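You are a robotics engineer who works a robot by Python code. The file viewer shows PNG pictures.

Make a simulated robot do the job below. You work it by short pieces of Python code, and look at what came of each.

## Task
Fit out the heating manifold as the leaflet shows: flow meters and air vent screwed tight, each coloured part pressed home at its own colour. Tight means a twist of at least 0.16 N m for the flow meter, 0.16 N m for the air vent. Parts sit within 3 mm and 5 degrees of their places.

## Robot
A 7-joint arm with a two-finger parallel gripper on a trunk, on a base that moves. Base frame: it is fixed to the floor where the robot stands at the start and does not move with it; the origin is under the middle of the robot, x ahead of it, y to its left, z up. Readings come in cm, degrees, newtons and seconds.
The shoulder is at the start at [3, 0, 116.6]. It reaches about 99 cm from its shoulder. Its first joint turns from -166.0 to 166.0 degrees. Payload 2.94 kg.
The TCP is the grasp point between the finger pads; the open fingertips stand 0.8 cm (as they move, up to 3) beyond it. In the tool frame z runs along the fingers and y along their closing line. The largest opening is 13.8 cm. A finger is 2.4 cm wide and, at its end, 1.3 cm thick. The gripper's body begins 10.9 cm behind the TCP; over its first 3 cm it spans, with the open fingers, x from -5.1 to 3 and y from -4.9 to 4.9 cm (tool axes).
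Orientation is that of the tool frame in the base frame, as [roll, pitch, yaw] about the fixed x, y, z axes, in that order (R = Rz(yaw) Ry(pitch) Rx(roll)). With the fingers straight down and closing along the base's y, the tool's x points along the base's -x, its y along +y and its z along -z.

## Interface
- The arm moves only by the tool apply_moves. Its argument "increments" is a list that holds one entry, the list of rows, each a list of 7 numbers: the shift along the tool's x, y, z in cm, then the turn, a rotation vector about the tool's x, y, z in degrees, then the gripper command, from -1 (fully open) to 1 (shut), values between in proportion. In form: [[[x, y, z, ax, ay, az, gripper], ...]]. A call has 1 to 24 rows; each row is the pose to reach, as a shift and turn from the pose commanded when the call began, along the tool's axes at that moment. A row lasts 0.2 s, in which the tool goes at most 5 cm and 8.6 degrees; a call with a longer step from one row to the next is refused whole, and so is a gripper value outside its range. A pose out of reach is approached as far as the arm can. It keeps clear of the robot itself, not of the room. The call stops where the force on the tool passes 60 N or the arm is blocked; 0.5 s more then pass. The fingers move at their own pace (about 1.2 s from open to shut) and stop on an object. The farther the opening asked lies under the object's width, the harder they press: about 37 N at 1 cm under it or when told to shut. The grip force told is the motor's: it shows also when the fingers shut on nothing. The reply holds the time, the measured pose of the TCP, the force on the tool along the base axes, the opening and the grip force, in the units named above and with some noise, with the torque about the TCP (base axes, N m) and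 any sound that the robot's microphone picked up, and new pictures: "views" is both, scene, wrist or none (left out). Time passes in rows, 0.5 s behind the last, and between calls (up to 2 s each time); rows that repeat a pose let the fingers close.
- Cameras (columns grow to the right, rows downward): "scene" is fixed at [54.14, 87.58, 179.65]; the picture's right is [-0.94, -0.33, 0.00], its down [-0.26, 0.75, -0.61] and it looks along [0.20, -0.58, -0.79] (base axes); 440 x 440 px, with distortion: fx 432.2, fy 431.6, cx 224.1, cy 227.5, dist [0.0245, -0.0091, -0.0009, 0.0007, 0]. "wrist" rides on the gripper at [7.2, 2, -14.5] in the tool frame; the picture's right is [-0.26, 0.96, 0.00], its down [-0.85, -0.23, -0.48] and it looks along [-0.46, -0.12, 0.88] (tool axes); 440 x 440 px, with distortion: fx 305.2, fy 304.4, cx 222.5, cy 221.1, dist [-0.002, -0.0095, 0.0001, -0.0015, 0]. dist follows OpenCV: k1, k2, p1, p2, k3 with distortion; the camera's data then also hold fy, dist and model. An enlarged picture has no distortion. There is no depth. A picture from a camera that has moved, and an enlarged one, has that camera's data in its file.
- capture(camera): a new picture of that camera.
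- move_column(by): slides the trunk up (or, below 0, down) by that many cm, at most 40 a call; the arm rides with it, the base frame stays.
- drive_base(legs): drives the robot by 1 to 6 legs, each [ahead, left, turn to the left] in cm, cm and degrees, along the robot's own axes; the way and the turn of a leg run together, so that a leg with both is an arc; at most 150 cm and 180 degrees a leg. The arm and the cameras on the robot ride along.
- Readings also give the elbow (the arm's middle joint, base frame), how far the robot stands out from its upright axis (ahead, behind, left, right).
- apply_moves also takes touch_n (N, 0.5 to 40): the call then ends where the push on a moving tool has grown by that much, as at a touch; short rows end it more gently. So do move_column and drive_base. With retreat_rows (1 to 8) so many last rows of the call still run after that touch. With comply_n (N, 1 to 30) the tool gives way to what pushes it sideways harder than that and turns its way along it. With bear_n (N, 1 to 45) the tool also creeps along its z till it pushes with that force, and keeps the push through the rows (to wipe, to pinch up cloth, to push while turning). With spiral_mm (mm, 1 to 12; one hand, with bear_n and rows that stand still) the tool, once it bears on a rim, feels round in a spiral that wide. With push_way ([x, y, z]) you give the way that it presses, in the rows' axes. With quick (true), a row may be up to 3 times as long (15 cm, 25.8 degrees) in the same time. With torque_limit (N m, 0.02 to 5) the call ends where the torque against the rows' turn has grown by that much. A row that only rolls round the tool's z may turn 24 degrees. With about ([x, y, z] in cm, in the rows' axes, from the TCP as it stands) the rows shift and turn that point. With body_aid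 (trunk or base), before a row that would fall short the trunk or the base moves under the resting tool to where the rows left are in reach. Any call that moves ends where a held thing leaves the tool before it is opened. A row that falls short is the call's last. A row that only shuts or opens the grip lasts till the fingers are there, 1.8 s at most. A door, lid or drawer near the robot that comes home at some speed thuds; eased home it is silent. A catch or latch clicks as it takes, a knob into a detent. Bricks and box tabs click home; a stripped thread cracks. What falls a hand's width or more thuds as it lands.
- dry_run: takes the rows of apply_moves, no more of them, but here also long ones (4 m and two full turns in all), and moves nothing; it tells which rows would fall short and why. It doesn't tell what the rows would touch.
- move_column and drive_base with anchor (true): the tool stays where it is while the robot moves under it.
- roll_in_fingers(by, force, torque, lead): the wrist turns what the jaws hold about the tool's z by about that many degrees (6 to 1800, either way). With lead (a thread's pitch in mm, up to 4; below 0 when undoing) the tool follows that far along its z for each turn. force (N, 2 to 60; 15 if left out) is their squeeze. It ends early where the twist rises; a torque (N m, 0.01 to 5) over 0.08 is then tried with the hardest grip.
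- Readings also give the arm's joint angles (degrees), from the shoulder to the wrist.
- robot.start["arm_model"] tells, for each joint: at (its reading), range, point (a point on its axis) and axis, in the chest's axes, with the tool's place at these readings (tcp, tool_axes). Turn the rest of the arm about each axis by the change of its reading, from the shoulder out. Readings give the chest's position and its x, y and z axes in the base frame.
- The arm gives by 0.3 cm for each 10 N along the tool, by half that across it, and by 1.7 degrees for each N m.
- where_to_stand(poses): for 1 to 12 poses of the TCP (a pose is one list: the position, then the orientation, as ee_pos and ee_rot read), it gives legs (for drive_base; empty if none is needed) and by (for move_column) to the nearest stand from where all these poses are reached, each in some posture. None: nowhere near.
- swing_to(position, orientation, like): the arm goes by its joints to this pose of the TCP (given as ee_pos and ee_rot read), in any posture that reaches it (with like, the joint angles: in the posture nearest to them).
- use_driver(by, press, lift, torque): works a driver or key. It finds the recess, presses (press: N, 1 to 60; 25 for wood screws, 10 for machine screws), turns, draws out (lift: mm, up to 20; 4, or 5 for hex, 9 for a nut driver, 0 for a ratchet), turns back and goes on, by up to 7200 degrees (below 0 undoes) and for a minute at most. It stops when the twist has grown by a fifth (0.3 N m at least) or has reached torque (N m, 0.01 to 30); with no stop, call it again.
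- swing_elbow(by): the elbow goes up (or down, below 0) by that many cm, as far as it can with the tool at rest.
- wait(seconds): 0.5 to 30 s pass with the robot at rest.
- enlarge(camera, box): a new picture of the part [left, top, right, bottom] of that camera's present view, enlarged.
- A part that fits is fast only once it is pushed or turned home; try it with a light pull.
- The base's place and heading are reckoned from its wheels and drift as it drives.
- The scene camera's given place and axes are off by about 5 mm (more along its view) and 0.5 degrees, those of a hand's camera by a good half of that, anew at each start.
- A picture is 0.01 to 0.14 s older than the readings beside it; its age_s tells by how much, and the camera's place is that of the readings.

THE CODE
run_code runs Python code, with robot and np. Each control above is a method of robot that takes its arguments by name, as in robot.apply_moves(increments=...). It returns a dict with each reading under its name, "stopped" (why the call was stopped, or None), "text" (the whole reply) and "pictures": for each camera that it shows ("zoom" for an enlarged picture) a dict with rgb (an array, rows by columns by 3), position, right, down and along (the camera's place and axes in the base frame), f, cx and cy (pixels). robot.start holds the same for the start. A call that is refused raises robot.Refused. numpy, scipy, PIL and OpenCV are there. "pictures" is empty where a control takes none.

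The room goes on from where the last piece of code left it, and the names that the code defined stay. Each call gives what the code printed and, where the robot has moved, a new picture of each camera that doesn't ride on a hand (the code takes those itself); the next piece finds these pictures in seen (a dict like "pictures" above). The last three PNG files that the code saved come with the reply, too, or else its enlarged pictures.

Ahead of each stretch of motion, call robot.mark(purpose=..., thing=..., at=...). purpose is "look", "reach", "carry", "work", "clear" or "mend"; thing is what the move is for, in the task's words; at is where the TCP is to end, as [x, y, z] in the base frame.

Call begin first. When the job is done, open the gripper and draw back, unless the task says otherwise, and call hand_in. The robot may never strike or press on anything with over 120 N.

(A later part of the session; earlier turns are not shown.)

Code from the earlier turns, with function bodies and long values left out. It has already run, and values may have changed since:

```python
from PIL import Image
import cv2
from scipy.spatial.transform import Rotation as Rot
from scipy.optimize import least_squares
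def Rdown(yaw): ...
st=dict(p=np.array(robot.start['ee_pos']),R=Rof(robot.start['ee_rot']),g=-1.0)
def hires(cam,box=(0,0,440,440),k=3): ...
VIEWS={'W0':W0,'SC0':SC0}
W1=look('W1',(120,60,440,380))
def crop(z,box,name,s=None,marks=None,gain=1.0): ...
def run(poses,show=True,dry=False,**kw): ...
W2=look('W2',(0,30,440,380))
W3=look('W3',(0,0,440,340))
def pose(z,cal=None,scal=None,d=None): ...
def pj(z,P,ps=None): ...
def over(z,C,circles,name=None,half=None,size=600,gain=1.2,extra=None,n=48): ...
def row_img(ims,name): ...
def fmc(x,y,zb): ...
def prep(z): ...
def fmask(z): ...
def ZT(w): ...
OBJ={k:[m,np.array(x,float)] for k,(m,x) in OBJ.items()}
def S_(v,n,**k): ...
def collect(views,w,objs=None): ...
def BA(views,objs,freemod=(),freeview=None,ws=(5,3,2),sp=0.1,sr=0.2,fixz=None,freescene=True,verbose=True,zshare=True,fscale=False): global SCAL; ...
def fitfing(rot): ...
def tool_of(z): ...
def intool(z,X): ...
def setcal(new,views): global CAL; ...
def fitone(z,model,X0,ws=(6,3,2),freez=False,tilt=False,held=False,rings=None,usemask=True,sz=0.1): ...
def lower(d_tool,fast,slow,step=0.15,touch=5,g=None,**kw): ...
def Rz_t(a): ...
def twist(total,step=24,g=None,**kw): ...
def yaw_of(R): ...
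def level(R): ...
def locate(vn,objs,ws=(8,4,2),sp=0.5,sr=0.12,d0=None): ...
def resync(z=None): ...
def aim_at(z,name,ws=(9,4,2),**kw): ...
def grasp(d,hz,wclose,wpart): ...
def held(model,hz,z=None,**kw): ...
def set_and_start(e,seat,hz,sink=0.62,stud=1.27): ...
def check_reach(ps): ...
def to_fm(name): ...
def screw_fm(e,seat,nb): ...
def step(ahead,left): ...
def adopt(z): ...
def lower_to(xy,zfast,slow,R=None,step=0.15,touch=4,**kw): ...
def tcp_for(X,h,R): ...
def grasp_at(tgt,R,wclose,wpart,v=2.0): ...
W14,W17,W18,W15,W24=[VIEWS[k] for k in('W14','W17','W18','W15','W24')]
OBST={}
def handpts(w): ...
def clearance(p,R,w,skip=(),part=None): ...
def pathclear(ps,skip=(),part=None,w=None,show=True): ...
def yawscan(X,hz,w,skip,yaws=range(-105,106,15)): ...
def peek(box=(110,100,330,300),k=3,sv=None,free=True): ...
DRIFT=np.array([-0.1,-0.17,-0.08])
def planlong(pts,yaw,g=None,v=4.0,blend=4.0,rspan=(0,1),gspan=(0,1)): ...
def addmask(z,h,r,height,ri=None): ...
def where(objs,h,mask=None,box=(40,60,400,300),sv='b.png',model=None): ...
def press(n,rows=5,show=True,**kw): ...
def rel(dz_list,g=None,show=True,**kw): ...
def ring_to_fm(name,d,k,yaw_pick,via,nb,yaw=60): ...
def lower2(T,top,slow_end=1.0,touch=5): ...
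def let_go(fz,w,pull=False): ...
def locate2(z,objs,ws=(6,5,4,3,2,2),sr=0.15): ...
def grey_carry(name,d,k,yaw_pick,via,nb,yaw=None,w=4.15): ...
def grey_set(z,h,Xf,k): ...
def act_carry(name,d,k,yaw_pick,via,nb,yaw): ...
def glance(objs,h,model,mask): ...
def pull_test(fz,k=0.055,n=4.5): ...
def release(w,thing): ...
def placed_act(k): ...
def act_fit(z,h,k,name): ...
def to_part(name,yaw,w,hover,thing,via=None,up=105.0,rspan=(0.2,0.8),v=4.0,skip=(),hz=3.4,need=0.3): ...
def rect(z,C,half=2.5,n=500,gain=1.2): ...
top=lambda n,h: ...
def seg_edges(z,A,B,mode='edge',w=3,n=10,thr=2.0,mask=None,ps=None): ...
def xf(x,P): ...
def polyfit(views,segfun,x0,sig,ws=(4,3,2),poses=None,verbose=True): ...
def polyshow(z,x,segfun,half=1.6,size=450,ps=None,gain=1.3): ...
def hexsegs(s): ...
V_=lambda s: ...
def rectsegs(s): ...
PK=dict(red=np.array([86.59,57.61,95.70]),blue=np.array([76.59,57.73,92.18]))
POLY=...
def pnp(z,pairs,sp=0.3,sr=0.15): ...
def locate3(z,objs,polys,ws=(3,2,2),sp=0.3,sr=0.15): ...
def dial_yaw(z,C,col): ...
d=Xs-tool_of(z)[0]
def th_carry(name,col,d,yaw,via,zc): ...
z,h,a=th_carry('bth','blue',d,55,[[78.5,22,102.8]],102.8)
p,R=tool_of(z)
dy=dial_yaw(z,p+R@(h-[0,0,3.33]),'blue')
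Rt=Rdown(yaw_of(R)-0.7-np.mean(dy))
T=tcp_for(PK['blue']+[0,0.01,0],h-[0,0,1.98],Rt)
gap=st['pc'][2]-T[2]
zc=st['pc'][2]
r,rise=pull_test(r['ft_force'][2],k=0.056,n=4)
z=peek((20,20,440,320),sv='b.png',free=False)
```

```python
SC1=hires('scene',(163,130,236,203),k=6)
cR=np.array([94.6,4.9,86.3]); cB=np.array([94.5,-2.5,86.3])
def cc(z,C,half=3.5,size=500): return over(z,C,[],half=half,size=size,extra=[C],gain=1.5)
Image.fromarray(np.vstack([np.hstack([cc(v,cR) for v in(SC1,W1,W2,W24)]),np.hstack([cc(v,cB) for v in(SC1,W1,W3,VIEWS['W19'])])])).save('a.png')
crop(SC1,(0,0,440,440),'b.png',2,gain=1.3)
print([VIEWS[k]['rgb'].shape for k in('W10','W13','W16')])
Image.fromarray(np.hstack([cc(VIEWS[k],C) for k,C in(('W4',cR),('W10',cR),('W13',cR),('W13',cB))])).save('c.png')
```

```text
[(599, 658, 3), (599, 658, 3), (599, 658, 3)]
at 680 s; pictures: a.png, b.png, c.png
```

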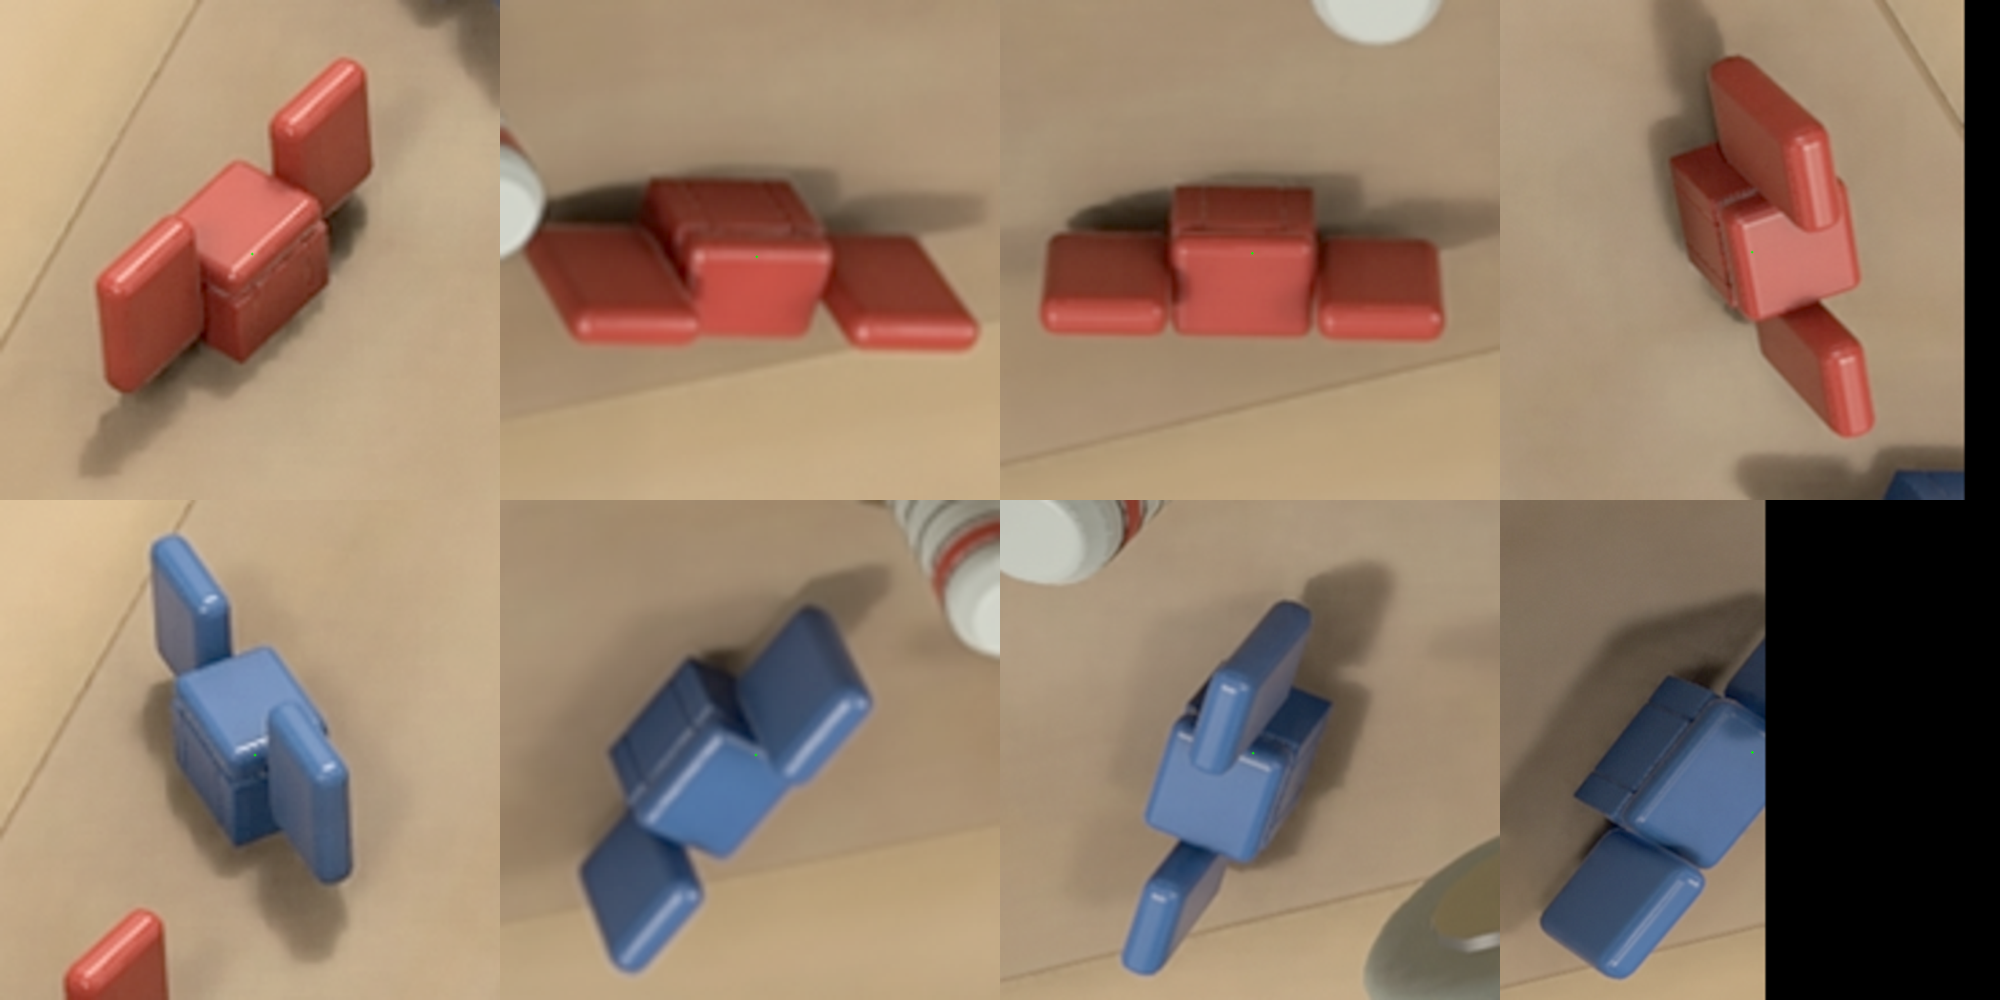

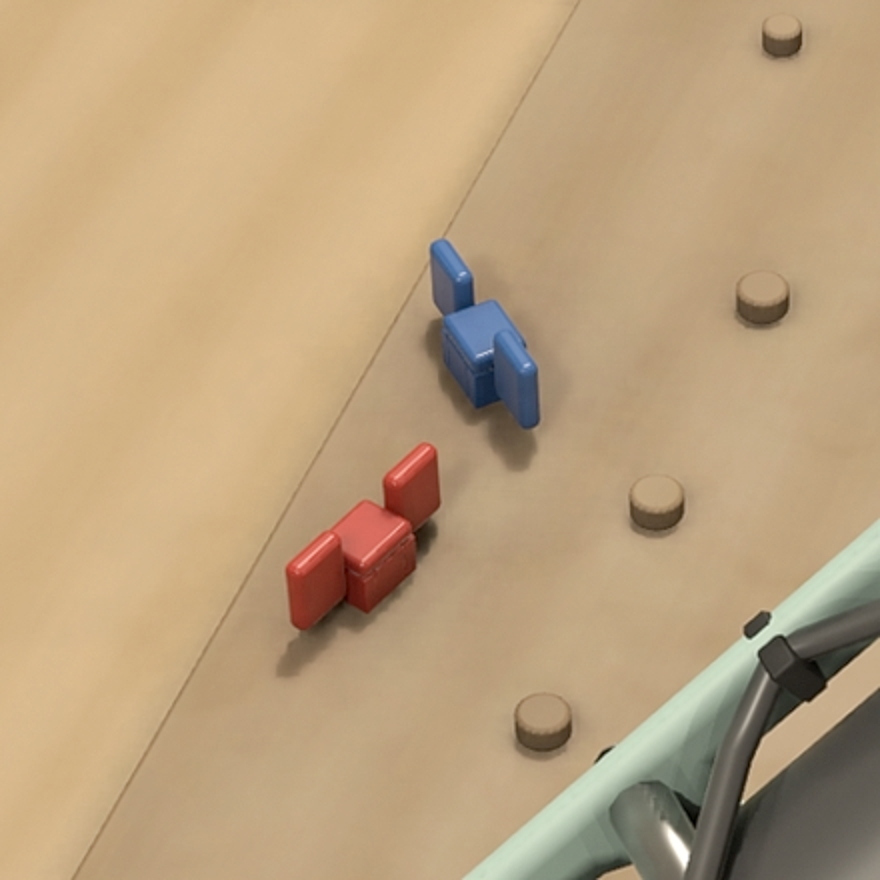

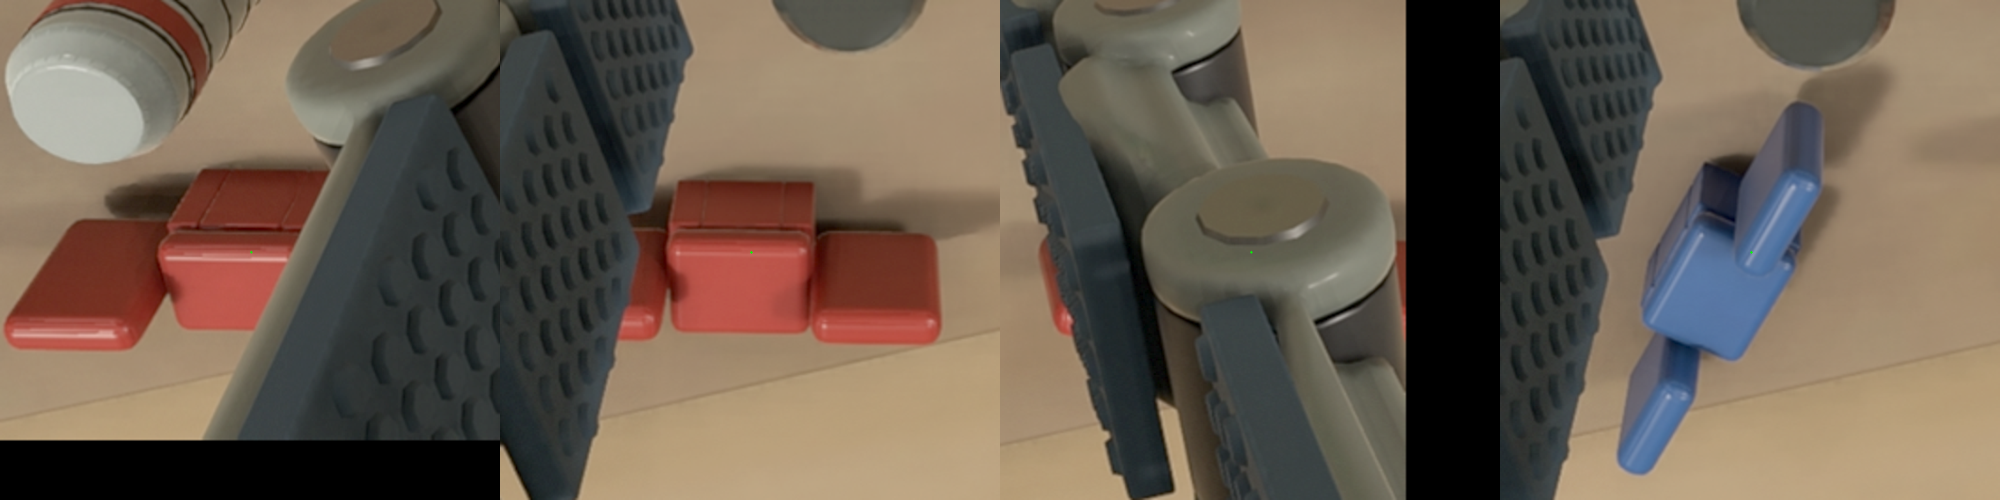

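```python
import inspect
print(st['pc'], yaw_of(st['Rc']), st['g'])
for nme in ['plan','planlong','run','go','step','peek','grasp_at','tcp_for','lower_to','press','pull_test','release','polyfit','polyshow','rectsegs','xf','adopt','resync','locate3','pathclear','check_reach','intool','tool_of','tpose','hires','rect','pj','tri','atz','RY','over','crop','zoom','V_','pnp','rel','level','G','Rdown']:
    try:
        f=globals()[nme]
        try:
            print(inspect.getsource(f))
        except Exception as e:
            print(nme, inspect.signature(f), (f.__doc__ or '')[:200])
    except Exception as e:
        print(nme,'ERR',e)
print(list(VIEWS.keys()))
print(OBST)
print(POLY)
```

```text
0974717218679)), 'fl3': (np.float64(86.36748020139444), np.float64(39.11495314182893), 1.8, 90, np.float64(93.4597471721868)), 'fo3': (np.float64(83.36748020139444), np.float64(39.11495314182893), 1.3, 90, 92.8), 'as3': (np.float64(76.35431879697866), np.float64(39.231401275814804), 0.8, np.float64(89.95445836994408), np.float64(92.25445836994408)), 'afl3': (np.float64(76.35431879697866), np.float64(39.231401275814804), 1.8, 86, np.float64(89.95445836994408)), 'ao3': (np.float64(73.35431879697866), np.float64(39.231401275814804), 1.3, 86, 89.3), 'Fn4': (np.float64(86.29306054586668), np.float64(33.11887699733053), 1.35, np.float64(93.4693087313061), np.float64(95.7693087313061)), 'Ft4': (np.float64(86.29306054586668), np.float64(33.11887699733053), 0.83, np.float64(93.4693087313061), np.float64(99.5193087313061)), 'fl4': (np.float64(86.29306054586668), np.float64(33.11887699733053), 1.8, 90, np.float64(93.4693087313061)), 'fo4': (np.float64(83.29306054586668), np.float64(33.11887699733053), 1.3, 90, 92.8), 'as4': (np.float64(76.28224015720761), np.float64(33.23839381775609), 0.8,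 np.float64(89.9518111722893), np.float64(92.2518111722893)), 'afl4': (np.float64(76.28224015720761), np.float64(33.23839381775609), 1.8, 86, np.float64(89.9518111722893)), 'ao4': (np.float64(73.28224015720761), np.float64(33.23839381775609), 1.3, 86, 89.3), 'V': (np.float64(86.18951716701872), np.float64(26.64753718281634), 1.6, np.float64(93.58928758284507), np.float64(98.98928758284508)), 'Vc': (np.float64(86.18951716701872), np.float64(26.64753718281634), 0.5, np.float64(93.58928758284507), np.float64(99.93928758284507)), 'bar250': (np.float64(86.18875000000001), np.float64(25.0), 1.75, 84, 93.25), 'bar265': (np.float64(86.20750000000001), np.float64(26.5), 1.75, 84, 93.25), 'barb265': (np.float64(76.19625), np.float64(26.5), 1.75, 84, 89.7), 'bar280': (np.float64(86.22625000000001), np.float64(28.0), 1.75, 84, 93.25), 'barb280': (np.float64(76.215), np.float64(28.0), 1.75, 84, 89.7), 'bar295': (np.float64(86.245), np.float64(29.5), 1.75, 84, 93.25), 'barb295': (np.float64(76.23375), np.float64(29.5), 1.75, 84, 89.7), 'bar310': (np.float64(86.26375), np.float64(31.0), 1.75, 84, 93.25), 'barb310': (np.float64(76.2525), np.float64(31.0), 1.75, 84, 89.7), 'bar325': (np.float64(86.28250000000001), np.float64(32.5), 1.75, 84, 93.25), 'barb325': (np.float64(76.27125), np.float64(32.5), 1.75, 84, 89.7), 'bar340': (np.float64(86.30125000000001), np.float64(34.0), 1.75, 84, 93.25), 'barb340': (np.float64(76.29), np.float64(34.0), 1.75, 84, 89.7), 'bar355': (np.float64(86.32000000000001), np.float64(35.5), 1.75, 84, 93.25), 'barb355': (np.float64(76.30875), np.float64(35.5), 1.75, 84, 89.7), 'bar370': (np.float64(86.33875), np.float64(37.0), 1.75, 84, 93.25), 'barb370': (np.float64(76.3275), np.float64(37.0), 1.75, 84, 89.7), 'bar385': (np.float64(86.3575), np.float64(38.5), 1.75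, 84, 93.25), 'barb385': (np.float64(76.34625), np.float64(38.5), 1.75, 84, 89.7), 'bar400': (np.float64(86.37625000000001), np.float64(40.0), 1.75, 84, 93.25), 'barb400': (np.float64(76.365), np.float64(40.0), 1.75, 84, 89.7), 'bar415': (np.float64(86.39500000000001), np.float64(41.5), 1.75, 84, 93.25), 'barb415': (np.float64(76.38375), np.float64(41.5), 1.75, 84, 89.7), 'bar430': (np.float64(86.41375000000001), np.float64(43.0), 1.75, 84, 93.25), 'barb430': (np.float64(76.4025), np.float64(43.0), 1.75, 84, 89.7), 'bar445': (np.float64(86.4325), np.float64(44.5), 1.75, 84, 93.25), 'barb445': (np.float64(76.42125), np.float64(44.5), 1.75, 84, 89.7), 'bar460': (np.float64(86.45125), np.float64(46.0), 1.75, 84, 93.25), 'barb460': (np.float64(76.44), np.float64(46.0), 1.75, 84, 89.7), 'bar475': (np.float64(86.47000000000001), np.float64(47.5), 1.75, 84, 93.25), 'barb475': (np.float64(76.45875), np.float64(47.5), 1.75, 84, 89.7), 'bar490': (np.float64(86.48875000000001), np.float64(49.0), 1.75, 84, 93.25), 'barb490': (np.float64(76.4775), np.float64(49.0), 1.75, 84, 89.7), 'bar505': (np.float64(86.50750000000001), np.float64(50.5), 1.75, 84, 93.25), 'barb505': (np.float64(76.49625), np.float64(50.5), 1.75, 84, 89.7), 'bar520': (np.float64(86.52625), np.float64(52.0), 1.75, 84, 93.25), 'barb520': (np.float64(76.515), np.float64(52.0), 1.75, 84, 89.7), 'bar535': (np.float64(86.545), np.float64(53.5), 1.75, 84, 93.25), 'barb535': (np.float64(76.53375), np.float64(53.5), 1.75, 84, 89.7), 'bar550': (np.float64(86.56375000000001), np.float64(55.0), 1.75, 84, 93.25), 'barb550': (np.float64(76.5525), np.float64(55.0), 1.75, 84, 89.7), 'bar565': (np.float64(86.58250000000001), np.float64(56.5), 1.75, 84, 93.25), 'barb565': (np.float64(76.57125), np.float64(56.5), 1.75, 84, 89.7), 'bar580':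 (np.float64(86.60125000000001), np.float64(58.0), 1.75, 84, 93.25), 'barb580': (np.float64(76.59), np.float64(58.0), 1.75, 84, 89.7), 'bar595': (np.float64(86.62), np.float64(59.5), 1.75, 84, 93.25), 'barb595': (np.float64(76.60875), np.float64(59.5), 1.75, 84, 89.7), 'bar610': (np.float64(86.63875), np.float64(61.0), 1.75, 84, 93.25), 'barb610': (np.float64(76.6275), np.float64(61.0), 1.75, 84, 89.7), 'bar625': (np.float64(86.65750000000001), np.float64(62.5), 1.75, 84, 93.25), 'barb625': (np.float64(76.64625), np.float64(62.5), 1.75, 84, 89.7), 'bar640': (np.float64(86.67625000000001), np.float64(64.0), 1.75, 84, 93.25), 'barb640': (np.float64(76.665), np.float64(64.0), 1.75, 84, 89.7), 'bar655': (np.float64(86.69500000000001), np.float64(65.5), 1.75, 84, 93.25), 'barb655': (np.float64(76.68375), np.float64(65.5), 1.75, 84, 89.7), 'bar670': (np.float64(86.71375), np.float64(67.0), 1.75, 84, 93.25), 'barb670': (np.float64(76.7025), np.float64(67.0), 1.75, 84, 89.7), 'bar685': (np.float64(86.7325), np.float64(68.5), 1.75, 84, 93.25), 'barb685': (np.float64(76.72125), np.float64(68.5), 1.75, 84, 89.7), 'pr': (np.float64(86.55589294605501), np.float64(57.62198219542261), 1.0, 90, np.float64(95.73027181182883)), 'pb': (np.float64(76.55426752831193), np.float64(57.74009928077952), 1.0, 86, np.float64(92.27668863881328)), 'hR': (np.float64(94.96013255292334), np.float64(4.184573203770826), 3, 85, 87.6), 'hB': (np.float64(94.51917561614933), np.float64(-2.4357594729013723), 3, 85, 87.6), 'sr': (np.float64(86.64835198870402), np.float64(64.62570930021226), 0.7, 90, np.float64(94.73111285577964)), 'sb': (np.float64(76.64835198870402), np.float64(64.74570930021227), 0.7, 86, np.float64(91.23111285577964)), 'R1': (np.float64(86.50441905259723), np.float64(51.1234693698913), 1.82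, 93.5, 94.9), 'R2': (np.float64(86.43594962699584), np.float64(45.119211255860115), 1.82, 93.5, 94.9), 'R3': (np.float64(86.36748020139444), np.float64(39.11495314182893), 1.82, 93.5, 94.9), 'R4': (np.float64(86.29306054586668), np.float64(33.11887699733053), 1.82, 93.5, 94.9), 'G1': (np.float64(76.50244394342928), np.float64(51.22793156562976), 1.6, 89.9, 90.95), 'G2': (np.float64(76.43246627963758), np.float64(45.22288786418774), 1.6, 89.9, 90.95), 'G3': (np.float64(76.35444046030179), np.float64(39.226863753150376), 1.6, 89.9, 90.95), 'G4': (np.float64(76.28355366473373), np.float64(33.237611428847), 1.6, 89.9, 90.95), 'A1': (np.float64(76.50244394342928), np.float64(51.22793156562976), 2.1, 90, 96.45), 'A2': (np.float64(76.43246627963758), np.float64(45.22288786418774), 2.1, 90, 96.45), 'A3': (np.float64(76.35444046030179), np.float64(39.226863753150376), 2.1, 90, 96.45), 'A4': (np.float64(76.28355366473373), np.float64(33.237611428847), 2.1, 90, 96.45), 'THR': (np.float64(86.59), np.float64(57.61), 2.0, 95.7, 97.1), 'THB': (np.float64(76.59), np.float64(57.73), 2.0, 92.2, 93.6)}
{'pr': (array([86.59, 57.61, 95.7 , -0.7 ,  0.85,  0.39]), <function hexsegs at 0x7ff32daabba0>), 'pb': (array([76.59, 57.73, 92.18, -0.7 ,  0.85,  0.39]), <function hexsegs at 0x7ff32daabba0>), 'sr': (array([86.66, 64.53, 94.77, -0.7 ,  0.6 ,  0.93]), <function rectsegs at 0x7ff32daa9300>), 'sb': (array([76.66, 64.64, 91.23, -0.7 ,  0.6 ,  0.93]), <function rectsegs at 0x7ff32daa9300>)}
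at 680 s; pictures: none, as the robot has not moved
```

```python
print(st['pc'], yaw_of(st['Rc']), st['g'], DRIFT)
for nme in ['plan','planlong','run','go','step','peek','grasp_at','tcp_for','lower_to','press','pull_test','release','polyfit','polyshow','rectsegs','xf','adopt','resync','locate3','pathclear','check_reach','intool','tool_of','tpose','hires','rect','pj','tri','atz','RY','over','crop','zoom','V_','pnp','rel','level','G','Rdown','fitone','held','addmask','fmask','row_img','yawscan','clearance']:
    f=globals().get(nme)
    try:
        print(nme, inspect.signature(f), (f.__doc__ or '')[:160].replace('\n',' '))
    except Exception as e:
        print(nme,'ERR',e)
print(list(VIEWS.keys()))
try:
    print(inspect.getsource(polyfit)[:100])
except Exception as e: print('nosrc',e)
```

```text
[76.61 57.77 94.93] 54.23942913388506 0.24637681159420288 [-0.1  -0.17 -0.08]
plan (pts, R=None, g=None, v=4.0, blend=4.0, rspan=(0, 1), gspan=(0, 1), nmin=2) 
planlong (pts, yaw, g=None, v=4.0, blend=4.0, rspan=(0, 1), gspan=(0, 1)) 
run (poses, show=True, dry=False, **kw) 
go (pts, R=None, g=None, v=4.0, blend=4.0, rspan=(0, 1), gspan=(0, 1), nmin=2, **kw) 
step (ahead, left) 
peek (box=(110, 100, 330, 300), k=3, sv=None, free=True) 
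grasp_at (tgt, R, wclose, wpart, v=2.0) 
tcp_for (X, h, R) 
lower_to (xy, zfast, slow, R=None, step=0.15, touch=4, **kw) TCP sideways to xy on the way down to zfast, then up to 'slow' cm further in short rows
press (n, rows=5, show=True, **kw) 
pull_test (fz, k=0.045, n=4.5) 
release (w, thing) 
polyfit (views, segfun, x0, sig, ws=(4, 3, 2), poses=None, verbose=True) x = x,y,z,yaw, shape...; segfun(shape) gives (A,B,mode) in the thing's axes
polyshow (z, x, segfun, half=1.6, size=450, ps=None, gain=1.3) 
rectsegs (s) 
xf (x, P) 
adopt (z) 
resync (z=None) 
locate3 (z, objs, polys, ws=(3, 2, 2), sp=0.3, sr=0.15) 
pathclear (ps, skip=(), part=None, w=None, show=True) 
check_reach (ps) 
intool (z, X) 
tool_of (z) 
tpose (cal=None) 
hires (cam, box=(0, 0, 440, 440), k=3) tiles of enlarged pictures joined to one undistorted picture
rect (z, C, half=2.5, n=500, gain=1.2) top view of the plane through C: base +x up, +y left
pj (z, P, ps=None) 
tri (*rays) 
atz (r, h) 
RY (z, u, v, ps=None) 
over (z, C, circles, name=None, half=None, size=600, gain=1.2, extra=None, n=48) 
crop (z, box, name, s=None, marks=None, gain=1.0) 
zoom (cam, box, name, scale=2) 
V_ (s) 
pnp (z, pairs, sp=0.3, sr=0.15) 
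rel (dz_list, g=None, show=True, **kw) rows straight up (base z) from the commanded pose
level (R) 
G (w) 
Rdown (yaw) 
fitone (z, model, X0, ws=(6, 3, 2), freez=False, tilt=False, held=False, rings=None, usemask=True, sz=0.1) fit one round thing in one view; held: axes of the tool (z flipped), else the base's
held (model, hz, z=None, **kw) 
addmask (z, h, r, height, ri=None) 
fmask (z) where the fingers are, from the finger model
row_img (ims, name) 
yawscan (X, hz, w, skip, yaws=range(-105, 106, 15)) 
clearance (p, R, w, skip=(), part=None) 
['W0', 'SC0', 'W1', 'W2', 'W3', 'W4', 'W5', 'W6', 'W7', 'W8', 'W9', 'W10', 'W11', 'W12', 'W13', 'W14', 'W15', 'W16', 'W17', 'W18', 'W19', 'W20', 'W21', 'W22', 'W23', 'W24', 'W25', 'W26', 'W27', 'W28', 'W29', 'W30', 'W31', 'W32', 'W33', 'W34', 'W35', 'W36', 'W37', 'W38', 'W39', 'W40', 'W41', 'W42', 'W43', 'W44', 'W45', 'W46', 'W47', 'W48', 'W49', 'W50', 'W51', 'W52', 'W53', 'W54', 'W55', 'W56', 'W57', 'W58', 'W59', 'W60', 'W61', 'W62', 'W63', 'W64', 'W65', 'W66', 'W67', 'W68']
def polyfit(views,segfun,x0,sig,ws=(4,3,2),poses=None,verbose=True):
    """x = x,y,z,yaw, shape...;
at 680 s; pictures: none, as the robot has not moved
```

```python
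HC=np.array([94.6,1.1,86.3])
ims=[];names=[]
for n,z in VIEWS.items():
    try:
        ps=pose(z); q=pj(z,np.array([[94.6,4.8,86.3],[94.6,-2.6,86.3]]),ps)
        H,W=z['rgb'].shape[:2]
        dep=((np.array([94.6,1.1,86.3])-ps[0])@ps[1])[2]
        ok=[(0<a<W and 0<b<H) for a,b in q]
        if dep>0 and any(ok): print(n,ok,np.round(q),(H,W),'f',round(z['f']),'cam',np.round(ps[0],1),'px/cm %.1f'%(z['f']/dep))
    except Exception as e: print(n,e)
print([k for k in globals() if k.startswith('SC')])
```

```text
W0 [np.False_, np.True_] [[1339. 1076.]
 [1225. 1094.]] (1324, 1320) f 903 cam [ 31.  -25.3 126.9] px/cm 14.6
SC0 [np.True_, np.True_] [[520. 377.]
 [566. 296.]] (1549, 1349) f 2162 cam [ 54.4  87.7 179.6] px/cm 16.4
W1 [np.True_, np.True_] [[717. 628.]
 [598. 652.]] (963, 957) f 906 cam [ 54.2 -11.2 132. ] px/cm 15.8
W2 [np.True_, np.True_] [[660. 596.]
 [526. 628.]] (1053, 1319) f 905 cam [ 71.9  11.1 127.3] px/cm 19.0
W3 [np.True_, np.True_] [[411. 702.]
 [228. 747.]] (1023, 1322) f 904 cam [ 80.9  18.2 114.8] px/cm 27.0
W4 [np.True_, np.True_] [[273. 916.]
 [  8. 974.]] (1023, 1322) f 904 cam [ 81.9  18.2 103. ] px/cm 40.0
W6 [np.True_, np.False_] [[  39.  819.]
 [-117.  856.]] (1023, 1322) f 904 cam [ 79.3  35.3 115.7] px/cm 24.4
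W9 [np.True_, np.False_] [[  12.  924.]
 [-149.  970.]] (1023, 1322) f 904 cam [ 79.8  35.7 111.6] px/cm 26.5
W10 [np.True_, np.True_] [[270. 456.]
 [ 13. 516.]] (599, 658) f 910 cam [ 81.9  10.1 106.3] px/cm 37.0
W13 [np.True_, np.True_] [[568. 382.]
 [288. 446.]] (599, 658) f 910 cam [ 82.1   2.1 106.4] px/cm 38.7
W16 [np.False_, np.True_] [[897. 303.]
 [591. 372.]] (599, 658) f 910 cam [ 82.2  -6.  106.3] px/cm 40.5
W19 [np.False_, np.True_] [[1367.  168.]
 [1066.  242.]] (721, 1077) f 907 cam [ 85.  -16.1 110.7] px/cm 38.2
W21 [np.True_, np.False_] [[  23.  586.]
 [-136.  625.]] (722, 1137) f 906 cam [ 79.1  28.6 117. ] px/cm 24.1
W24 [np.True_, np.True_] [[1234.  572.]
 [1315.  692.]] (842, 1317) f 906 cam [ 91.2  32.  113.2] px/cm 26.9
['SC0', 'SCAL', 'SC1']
at 680 s; pictures: none, as the robot has not moved
```

```python
def hcrop(z,C,half=3.6,size=450,marks=None,gain=1.3):
    ps=pose(z); q=pj(z,np.array(C),ps)[0]; dep=((np.array(C)-ps[0])@ps[1])[2]; h=half*z['f']/dep
    return cv2.resize(crop(z,(q[0]-h,q[1]-h,q[0]+h,q[1]+h),None,max(1,int(round(size/2/h))),marks,gain),(size,size),interpolation=cv2.INTER_AREA)
R0_=[94.6,4.8,86.3];B0_=[94.6,-2.6,86.3]
a=np.hstack([hcrop(VIEWS[n],R0_) for n in ['W3','W4','W10']]); b=np.hstack([hcrop(VIEWS[n],R0_) for n in ['W13','W24','SC0']])
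Image.fromarray(np.vstack([a,b])).save('hr.png')
a=np.hstack([hcrop(VIEWS[n],B0_) for n in ['W3','W13','W16']]); b=np.hstack([hcrop(VIEWS[n],B0_) for n in ['W2','W24','SC0']])
Image.fromarray(np.vstack([a,b])).save('hb.png')
```

```text
at 680 s; pictures: hr.png, hb.png
```

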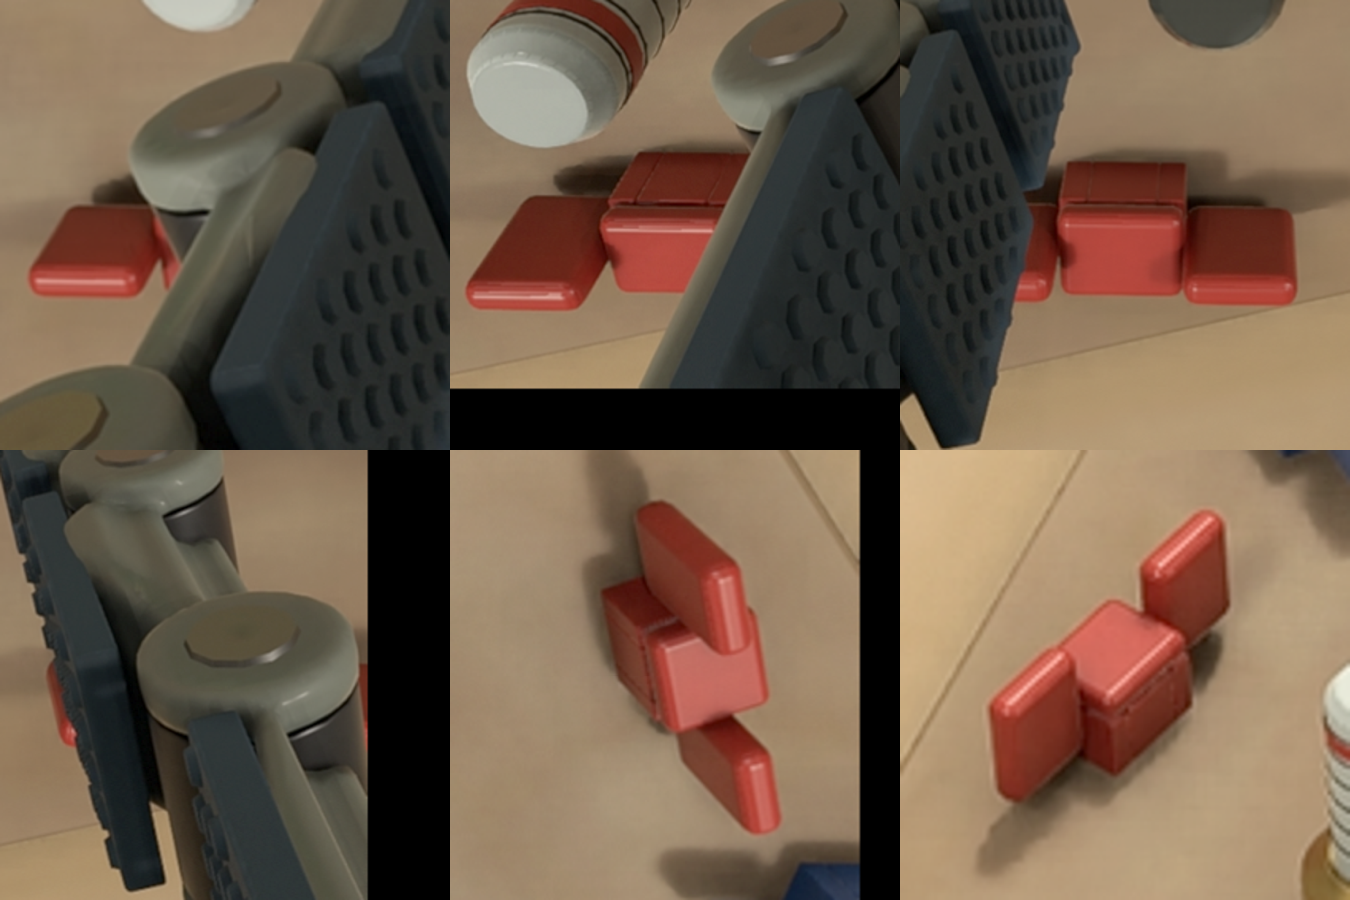

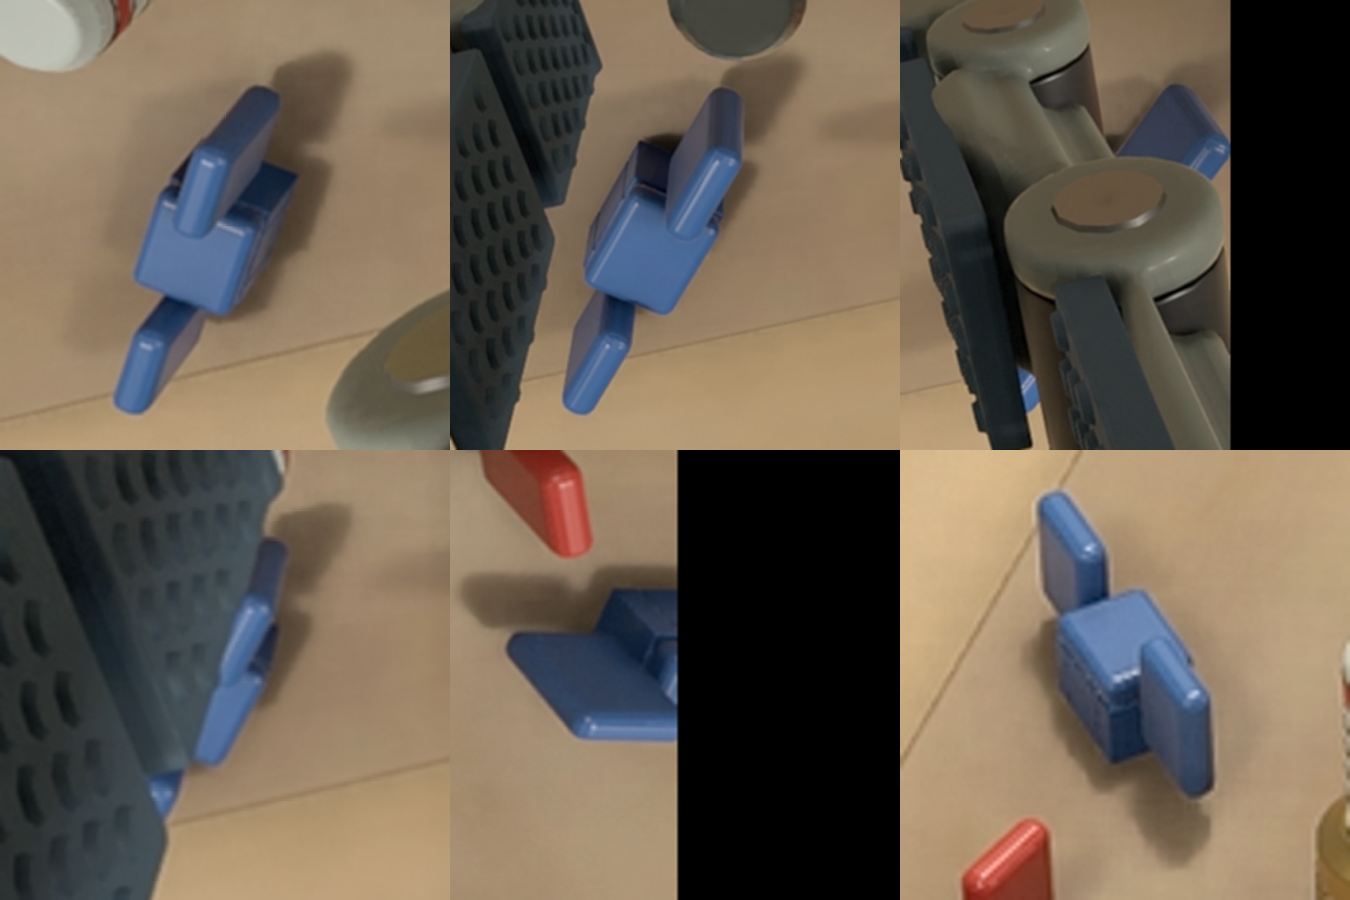

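```python
from scipy import ndimage as ndi
def sdbox(P,c,h,r):
    q=np.abs(P-c)-(np.array(h)-r); return np.linalg.norm(np.maximum(q,0),axis=-1)+np.minimum(q.max(-1),0)-r
def hsdf(P,s):
    L,W,h1,h2,wi,wo,z0,z1,t,r=s
    d1=sdbox(P,[0,0,h1/2],[L/2,W/2,h1/2],0.01)
    d2=sdbox(P,[0,0,(h1+h2)/2],[L/2,W/2,(h2-h1)/2],min(0.15,(h2-h1)/2-0.01))
    Q=P.copy(); Q[...,0]=np.abs(Q[...,0])
    d3=sdbox(Q,[(wi+wo)/2,0,(z0+z1)/2],[(wo-wi)/2,t/2,(z1-z0)/2],min(r,t/2-0.005))
    return np.minimum(np.minimum(d1,d2),d3)
def colscore(z,col):
    a=cv2.GaussianBlur(z['rgb'].astype(np.float32),(0,0),0.8); R,Gc,B=a[...,0],a[...,1],a[...,2]; S=R+Gc+B+12
    return (R-Gc)/S if col=='r' else (B-R)/S
def outline(z,col,C,rad=3.6,th=None,dil=5,thin=2):
    ps=pose(z); q=pj(z,np.array(C),ps)[0]; dep=((np.array(C)-ps[0])@ps[1])[2]; h=rad*z['f']/dep
    sc=colscore(z,col); H,W=sc.shape; yy,xx=np.mgrid[:H,:W]; near=np.hypot(xx-q[0],yy-q[1])<h
    th=th if th is not None else (0.2 if col=='r' else 0.03)
    m=(sc>th)&near; fm=fmask(z)
    if fm is not None and col=='b': m&=~fm
    lab,n=ndi.label(m); sizes=ndi.sum(m,lab,range(1,n+1)); keep=[i+1 for i in range(n) if sizes[i]>0.08*sizes.max()]
    m=ndi.binary_fill_holes(ndi.binary_closing(np.isin(lab,keep),iterations=1))
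    cs,_=cv2.findContours(m.astype(np.uint8),cv2.RETR_EXTERNAL,cv2.CHAIN_APPROX_NONE); pts=np.vstack([c[:,0] for c in cs]).astype(float)[::thin]
    sm=cv2.GaussianBlur(m.astype(np.float32),(0,0),2); gy,gx=np.gradient(sm); ii=pts.astype(int); nn=-np.stack([gx[ii[:,1],ii[:,0]],gy[ii[:,1],ii[:,0]]],1); nn/=np.linalg.norm(nn,axis=1)[:,None]+1e-9
    out=[]; a=cv2.GaussianBlur(z['rgb'].astype(np.float32),(0,0),0.6); tt=np.arange(-5,5.01,0.25)
    for p,n_ in zip(pts,nn):
        Q=p+tt[:,None]*n_
        if Q.min()<2 or Q[:,0].max()>W-3 or Q[:,1].max()>H-3: continue
        v=np.stack([ndi.map_coordinates(a[...,k],[Q[:,1],Q[:,0]],order=1) for k in range(3)],1)
        i_,o_=v[2:6].mean(0),v[-4:].mean(0)
        so=o_.sum()+12
        if np.hypot(p[0]-q[0],p[1]-q[1])>h-3: continue
        if fm is not None and fm[int(p[1]+3*n_[1]),int(p[0]+3*n_[0])]: continue
        d=o_-i_; u=(v-i_)@d/(d@d+1e-9); k=np.where((u[:-1]<0.5)&(u[1:]>=0.5))[0]
        if len(k)==0: continue
        k=k[np.argmin(np.abs(tt[k]))]; t0=tt[k]+0.25*(0.5-u[k])/(u[k+1]-u[k]); out.append(p+t0*n_)
    return np.array(out)
def rays(z,pts,ps=None):
    o,Rc=ps or pose(z); d=np.c_[(pts[:,0]-z['cx'])/z['f'],(pts[:,1]-z['cy'])/z['f'],np.ones(len(pts))]@Rc.T
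    return o,d/np.linalg.norm(d,axis=1)[:,None]
TS=np.linspace(-3.5,3.5,141)
def hres(o,d,X,Rm,s):
    oo=(o-X)@Rm; dd=d@Rm; t0=((np.array([0,0,1.3])-oo)*dd).sum(1)
    P=oo+dd[:,None,:]*(t0[:,None]+TS[None,:])[...,None]; return hsdf(P,s).min(1)
Rz=lambda a:Rot.from_euler('z',a,degrees=True).as_matrix()
HV=[('W3','r'),('W4','r'),('W10','r'),('W24','r'),('SC0','r'),('W3','b'),('W13','b'),('W24','b'),('SC0','b')]
OUT={(n,c):outline(VIEWS[n],c,R0_ if c=='r' else B0_) for n,c in HV}
ims=[hcrop(VIEWS[n],R0_ if c=='r' else B0_,marks=OUT[(n,c)]) for n,c in HV]
Image.fromarray(np.vstack([np.hstack(ims[i:i+3]) for i in (0,3,6)])).save('o.png')
```

```text
Traceback (most recent call last):
  File "code115", line 47, in <module>
    ims=[hcrop(VIEWS[n],R0_ if c=='r' else B0_,marks=OUT[(n,c)]) for n,c in HV]
         ~~~~~^^^^^^^^^^^^^^^^^^^^^^^^^^^^^^^^^^^^^^^^^^^^^^^^^^
  File "code114", line 3, in hcrop
    return cv2.resize(crop(z,(q[0]-h,q[1]-h,q[0]+h,q[1]+h),None,max(1,int(round(size/2/h))),marks,gain),(size,size),interpolation=cv2.INTER_AREA)
                      ~~~~^^^^^^^^^^^^^^^^^^^^^^^^^^^^^^^^^^^^^^^^^^^^^^^^^^^^^^^^^^^^^^^^^^^^^^^^^^^^^
  File "code17", line 8, in crop
    for u,v in np.atleast_2d(marks):
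        ^^^
ValueError: not enough values to unpack (expected 2, got 0)
at 680 s; pictures: none, as the robot has not moved
```

```python
print({k:len(v) for k,v in OUT.items()})
ims=[hcrop(VIEWS[n],R0_ if c=='r' else B0_,marks=OUT[(n,c)] if len(OUT[(n,c)]) else None) for n,c in HV]
Image.fromarray(np.vstack([np.hstack(ims[i:i+3]) for i in (0,3,6)])).save('o.png')
```

```text
{('W3', 'r'): 0, ('W4', 'r'): 0, ('W10', 'r'): 170, ('W24', 'r'): 111, ('SC0', 'r'): 98, ('W3', 'b'): 161, ('W13', 'b'): 193, ('W24', 'b'): 3, ('SC0', 'b'): 91}
at 680 s; pictures: o.png
```

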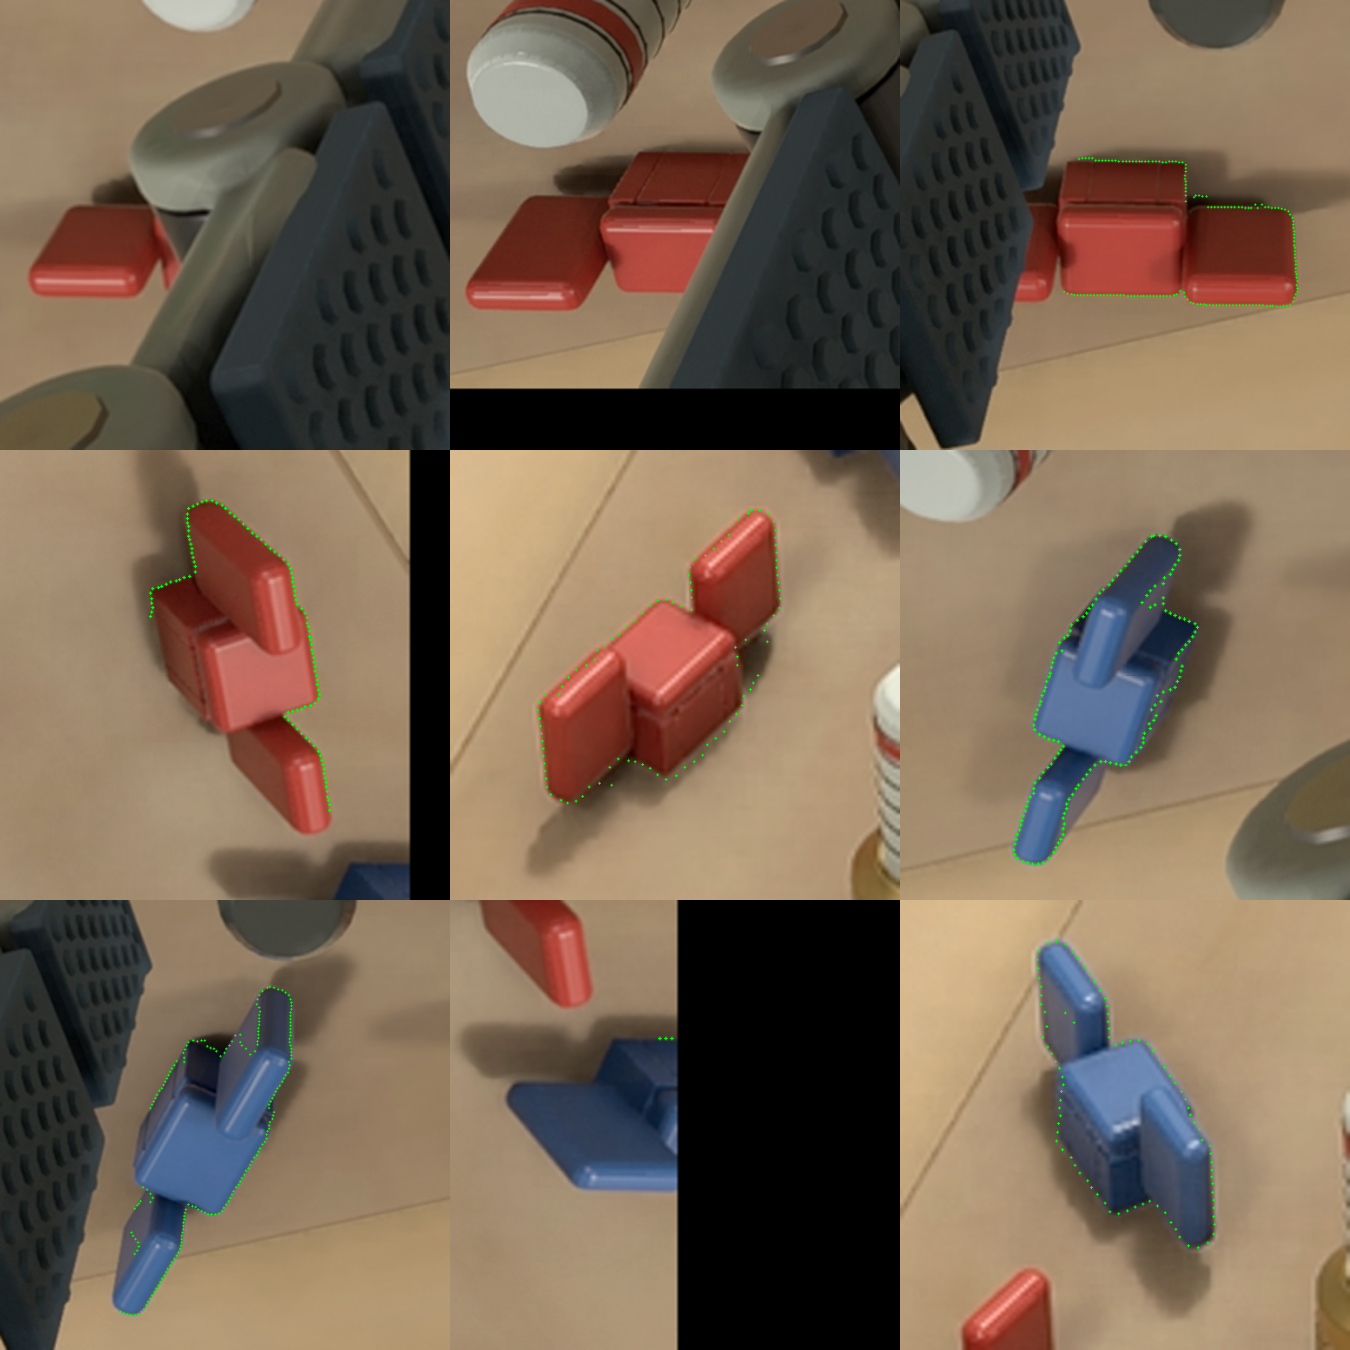

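```python
HV=[('W10','r'),('W24','r'),('SC0','r'),('W3','b'),('W13','b'),('SC0','b')]
OUT={(n,c):outline(VIEWS[n],c,R0_ if c=='r' else B0_,th=(0.25 if c=='r' else -0.04)) for n,c in HV}
RS={k:rays(VIEWS[k[0]],v) for k,v in OUT.items()}
S0=np.array([1.9,1.5,1.2,1.7,0.95,2.7,0.8,2.7,0.45,0.2])
def unpack(x): return {'r':(np.r_[x[0:2],85.09],x[2]),'b':(np.r_[x[3:5],85.09],x[5])},x[6:16],x[16:].reshape(-1,3)
vn=sorted(set(n for n,c in HV))
def f(x):
    P,s,dv=unpack(x); out=[]
    for (n,c),(o,d) in RS.items():
        rr=hres(o+dv[vn.index(n)],d,P[c][0],Rz(P[c][1]),s)/0.025; out.append(np.sign(rr)*np.sqrt(np.log1p(rr**2))*0.5)
    return np.r_[np.concatenate(out),dv.ravel()/0.08,(s-S0)/0.4]
best=None
for yb in (-15,10):
    x0=np.r_[94.6,4.8,75,94.6,-2.6,yb,S0,np.zeros(3*len(vn))]
    sol=least_squares(f,x0,diff_step=None,x_scale=np.r_[1,1,20,1,1,20,np.ones(10+3*len(vn))],max_nfev=60)
    print(sol.cost,np.round(sol.x,2))
    if best is None or sol.cost<best.cost: best=sol
HP,HS,dv=unpack(best.x); print(HP,HS,dict(zip(vn,np.round(dv,2))))
def hsil(z,X,Rm,s,ps=None,stepp=1.0):
    ps=ps or pose(z); q=pj(z,X+Rm@[0,0,1.3],ps)[0]; dep=((X-ps[0])@ps[1])[2]; h=3.6*z['f']/dep; n=150
    g=np.linspace(-h,h,n); uu,vv=np.meshgrid(q[0]+g,q[1]+g); o,d=rays(z,np.c_[uu.ravel(),vv.ravel()],ps)
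    r=np.concatenate([hres(o,d[i:i+4000],X,Rm,s) for i in range(0,len(d),4000)]).reshape(n,n); pts=[]
    for A,U,V_2 in((r,uu,vv),(r.T,uu.T,vv.T)):
        i,j=np.where(A[:,:-1]*A[:,1:]<0); t=A[i,j]/(A[i,j]-A[i,j+1]); pts.append(np.c_[U[i,j]+t*(U[i,j+1]-U[i,j]),V_2[i,j]+t*(V_2[i,j+1]-V_2[i,j])])
    return np.vstack(pts)[::3]
ims=[hcrop(VIEWS[n],R0_ if c=='r' else B0_,marks=hsil(VIEWS[n],HP[c][0]-dv[vn.index(n)],Rz(HP[c][1]),HS)) for n,c in HV]
Image.fromarray(np.vstack([np.hstack(ims[i:i+3]) for i in (0,3)])).save('o.png')
```

```text
27.881812709911866 [ 94.9    4.75  73.73  94.78  -3.01 -42.64   1.9    1.53   1.69   1.71   1.05   2.71   0.56   2.61   0.48  -0.11   0.03  -0.01   0.02   0.02   0.05   0.04
   0.02   0.03   0.01  -0.1   -0.1    0.08   0.03   0.02   0.01]
251.91182091717835 [94.86  4.83 73.88 94.73 -2.85  1.51  1.81  1.47  1.8   1.84  1.17  2.68  0.7   2.61  0.55 -0.6   0.02 -0.   -0.    0.01  0.09  0.03  0.01 -0.04 -0.   -0.12
 -0.08  0.07  0.09  0.04 -0.  ]
{'r': (array([94.9 ,  4.75, 85.09]), np.float64(73.72748471177098)), 'b': (array([94.78, -3.01, 85.09]), np.float64(-42.64362706109172))} [ 1.9   1.53  1.69  1.71  1.05  2.71  0.56  2.61  0.48 -0.11] {'SC0': array([ 0.03, -0.01,  0.02]), 'W10': array([0.02, 0.05, 0.04]), 'W13': array([0.02, 0.03, 0.01]), 'W24': array([-0.1 , -0.1 ,  0.08]), 'W3': array([0.03, 0.02, 0.01])}
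at 680 s; pictures: o.png
```

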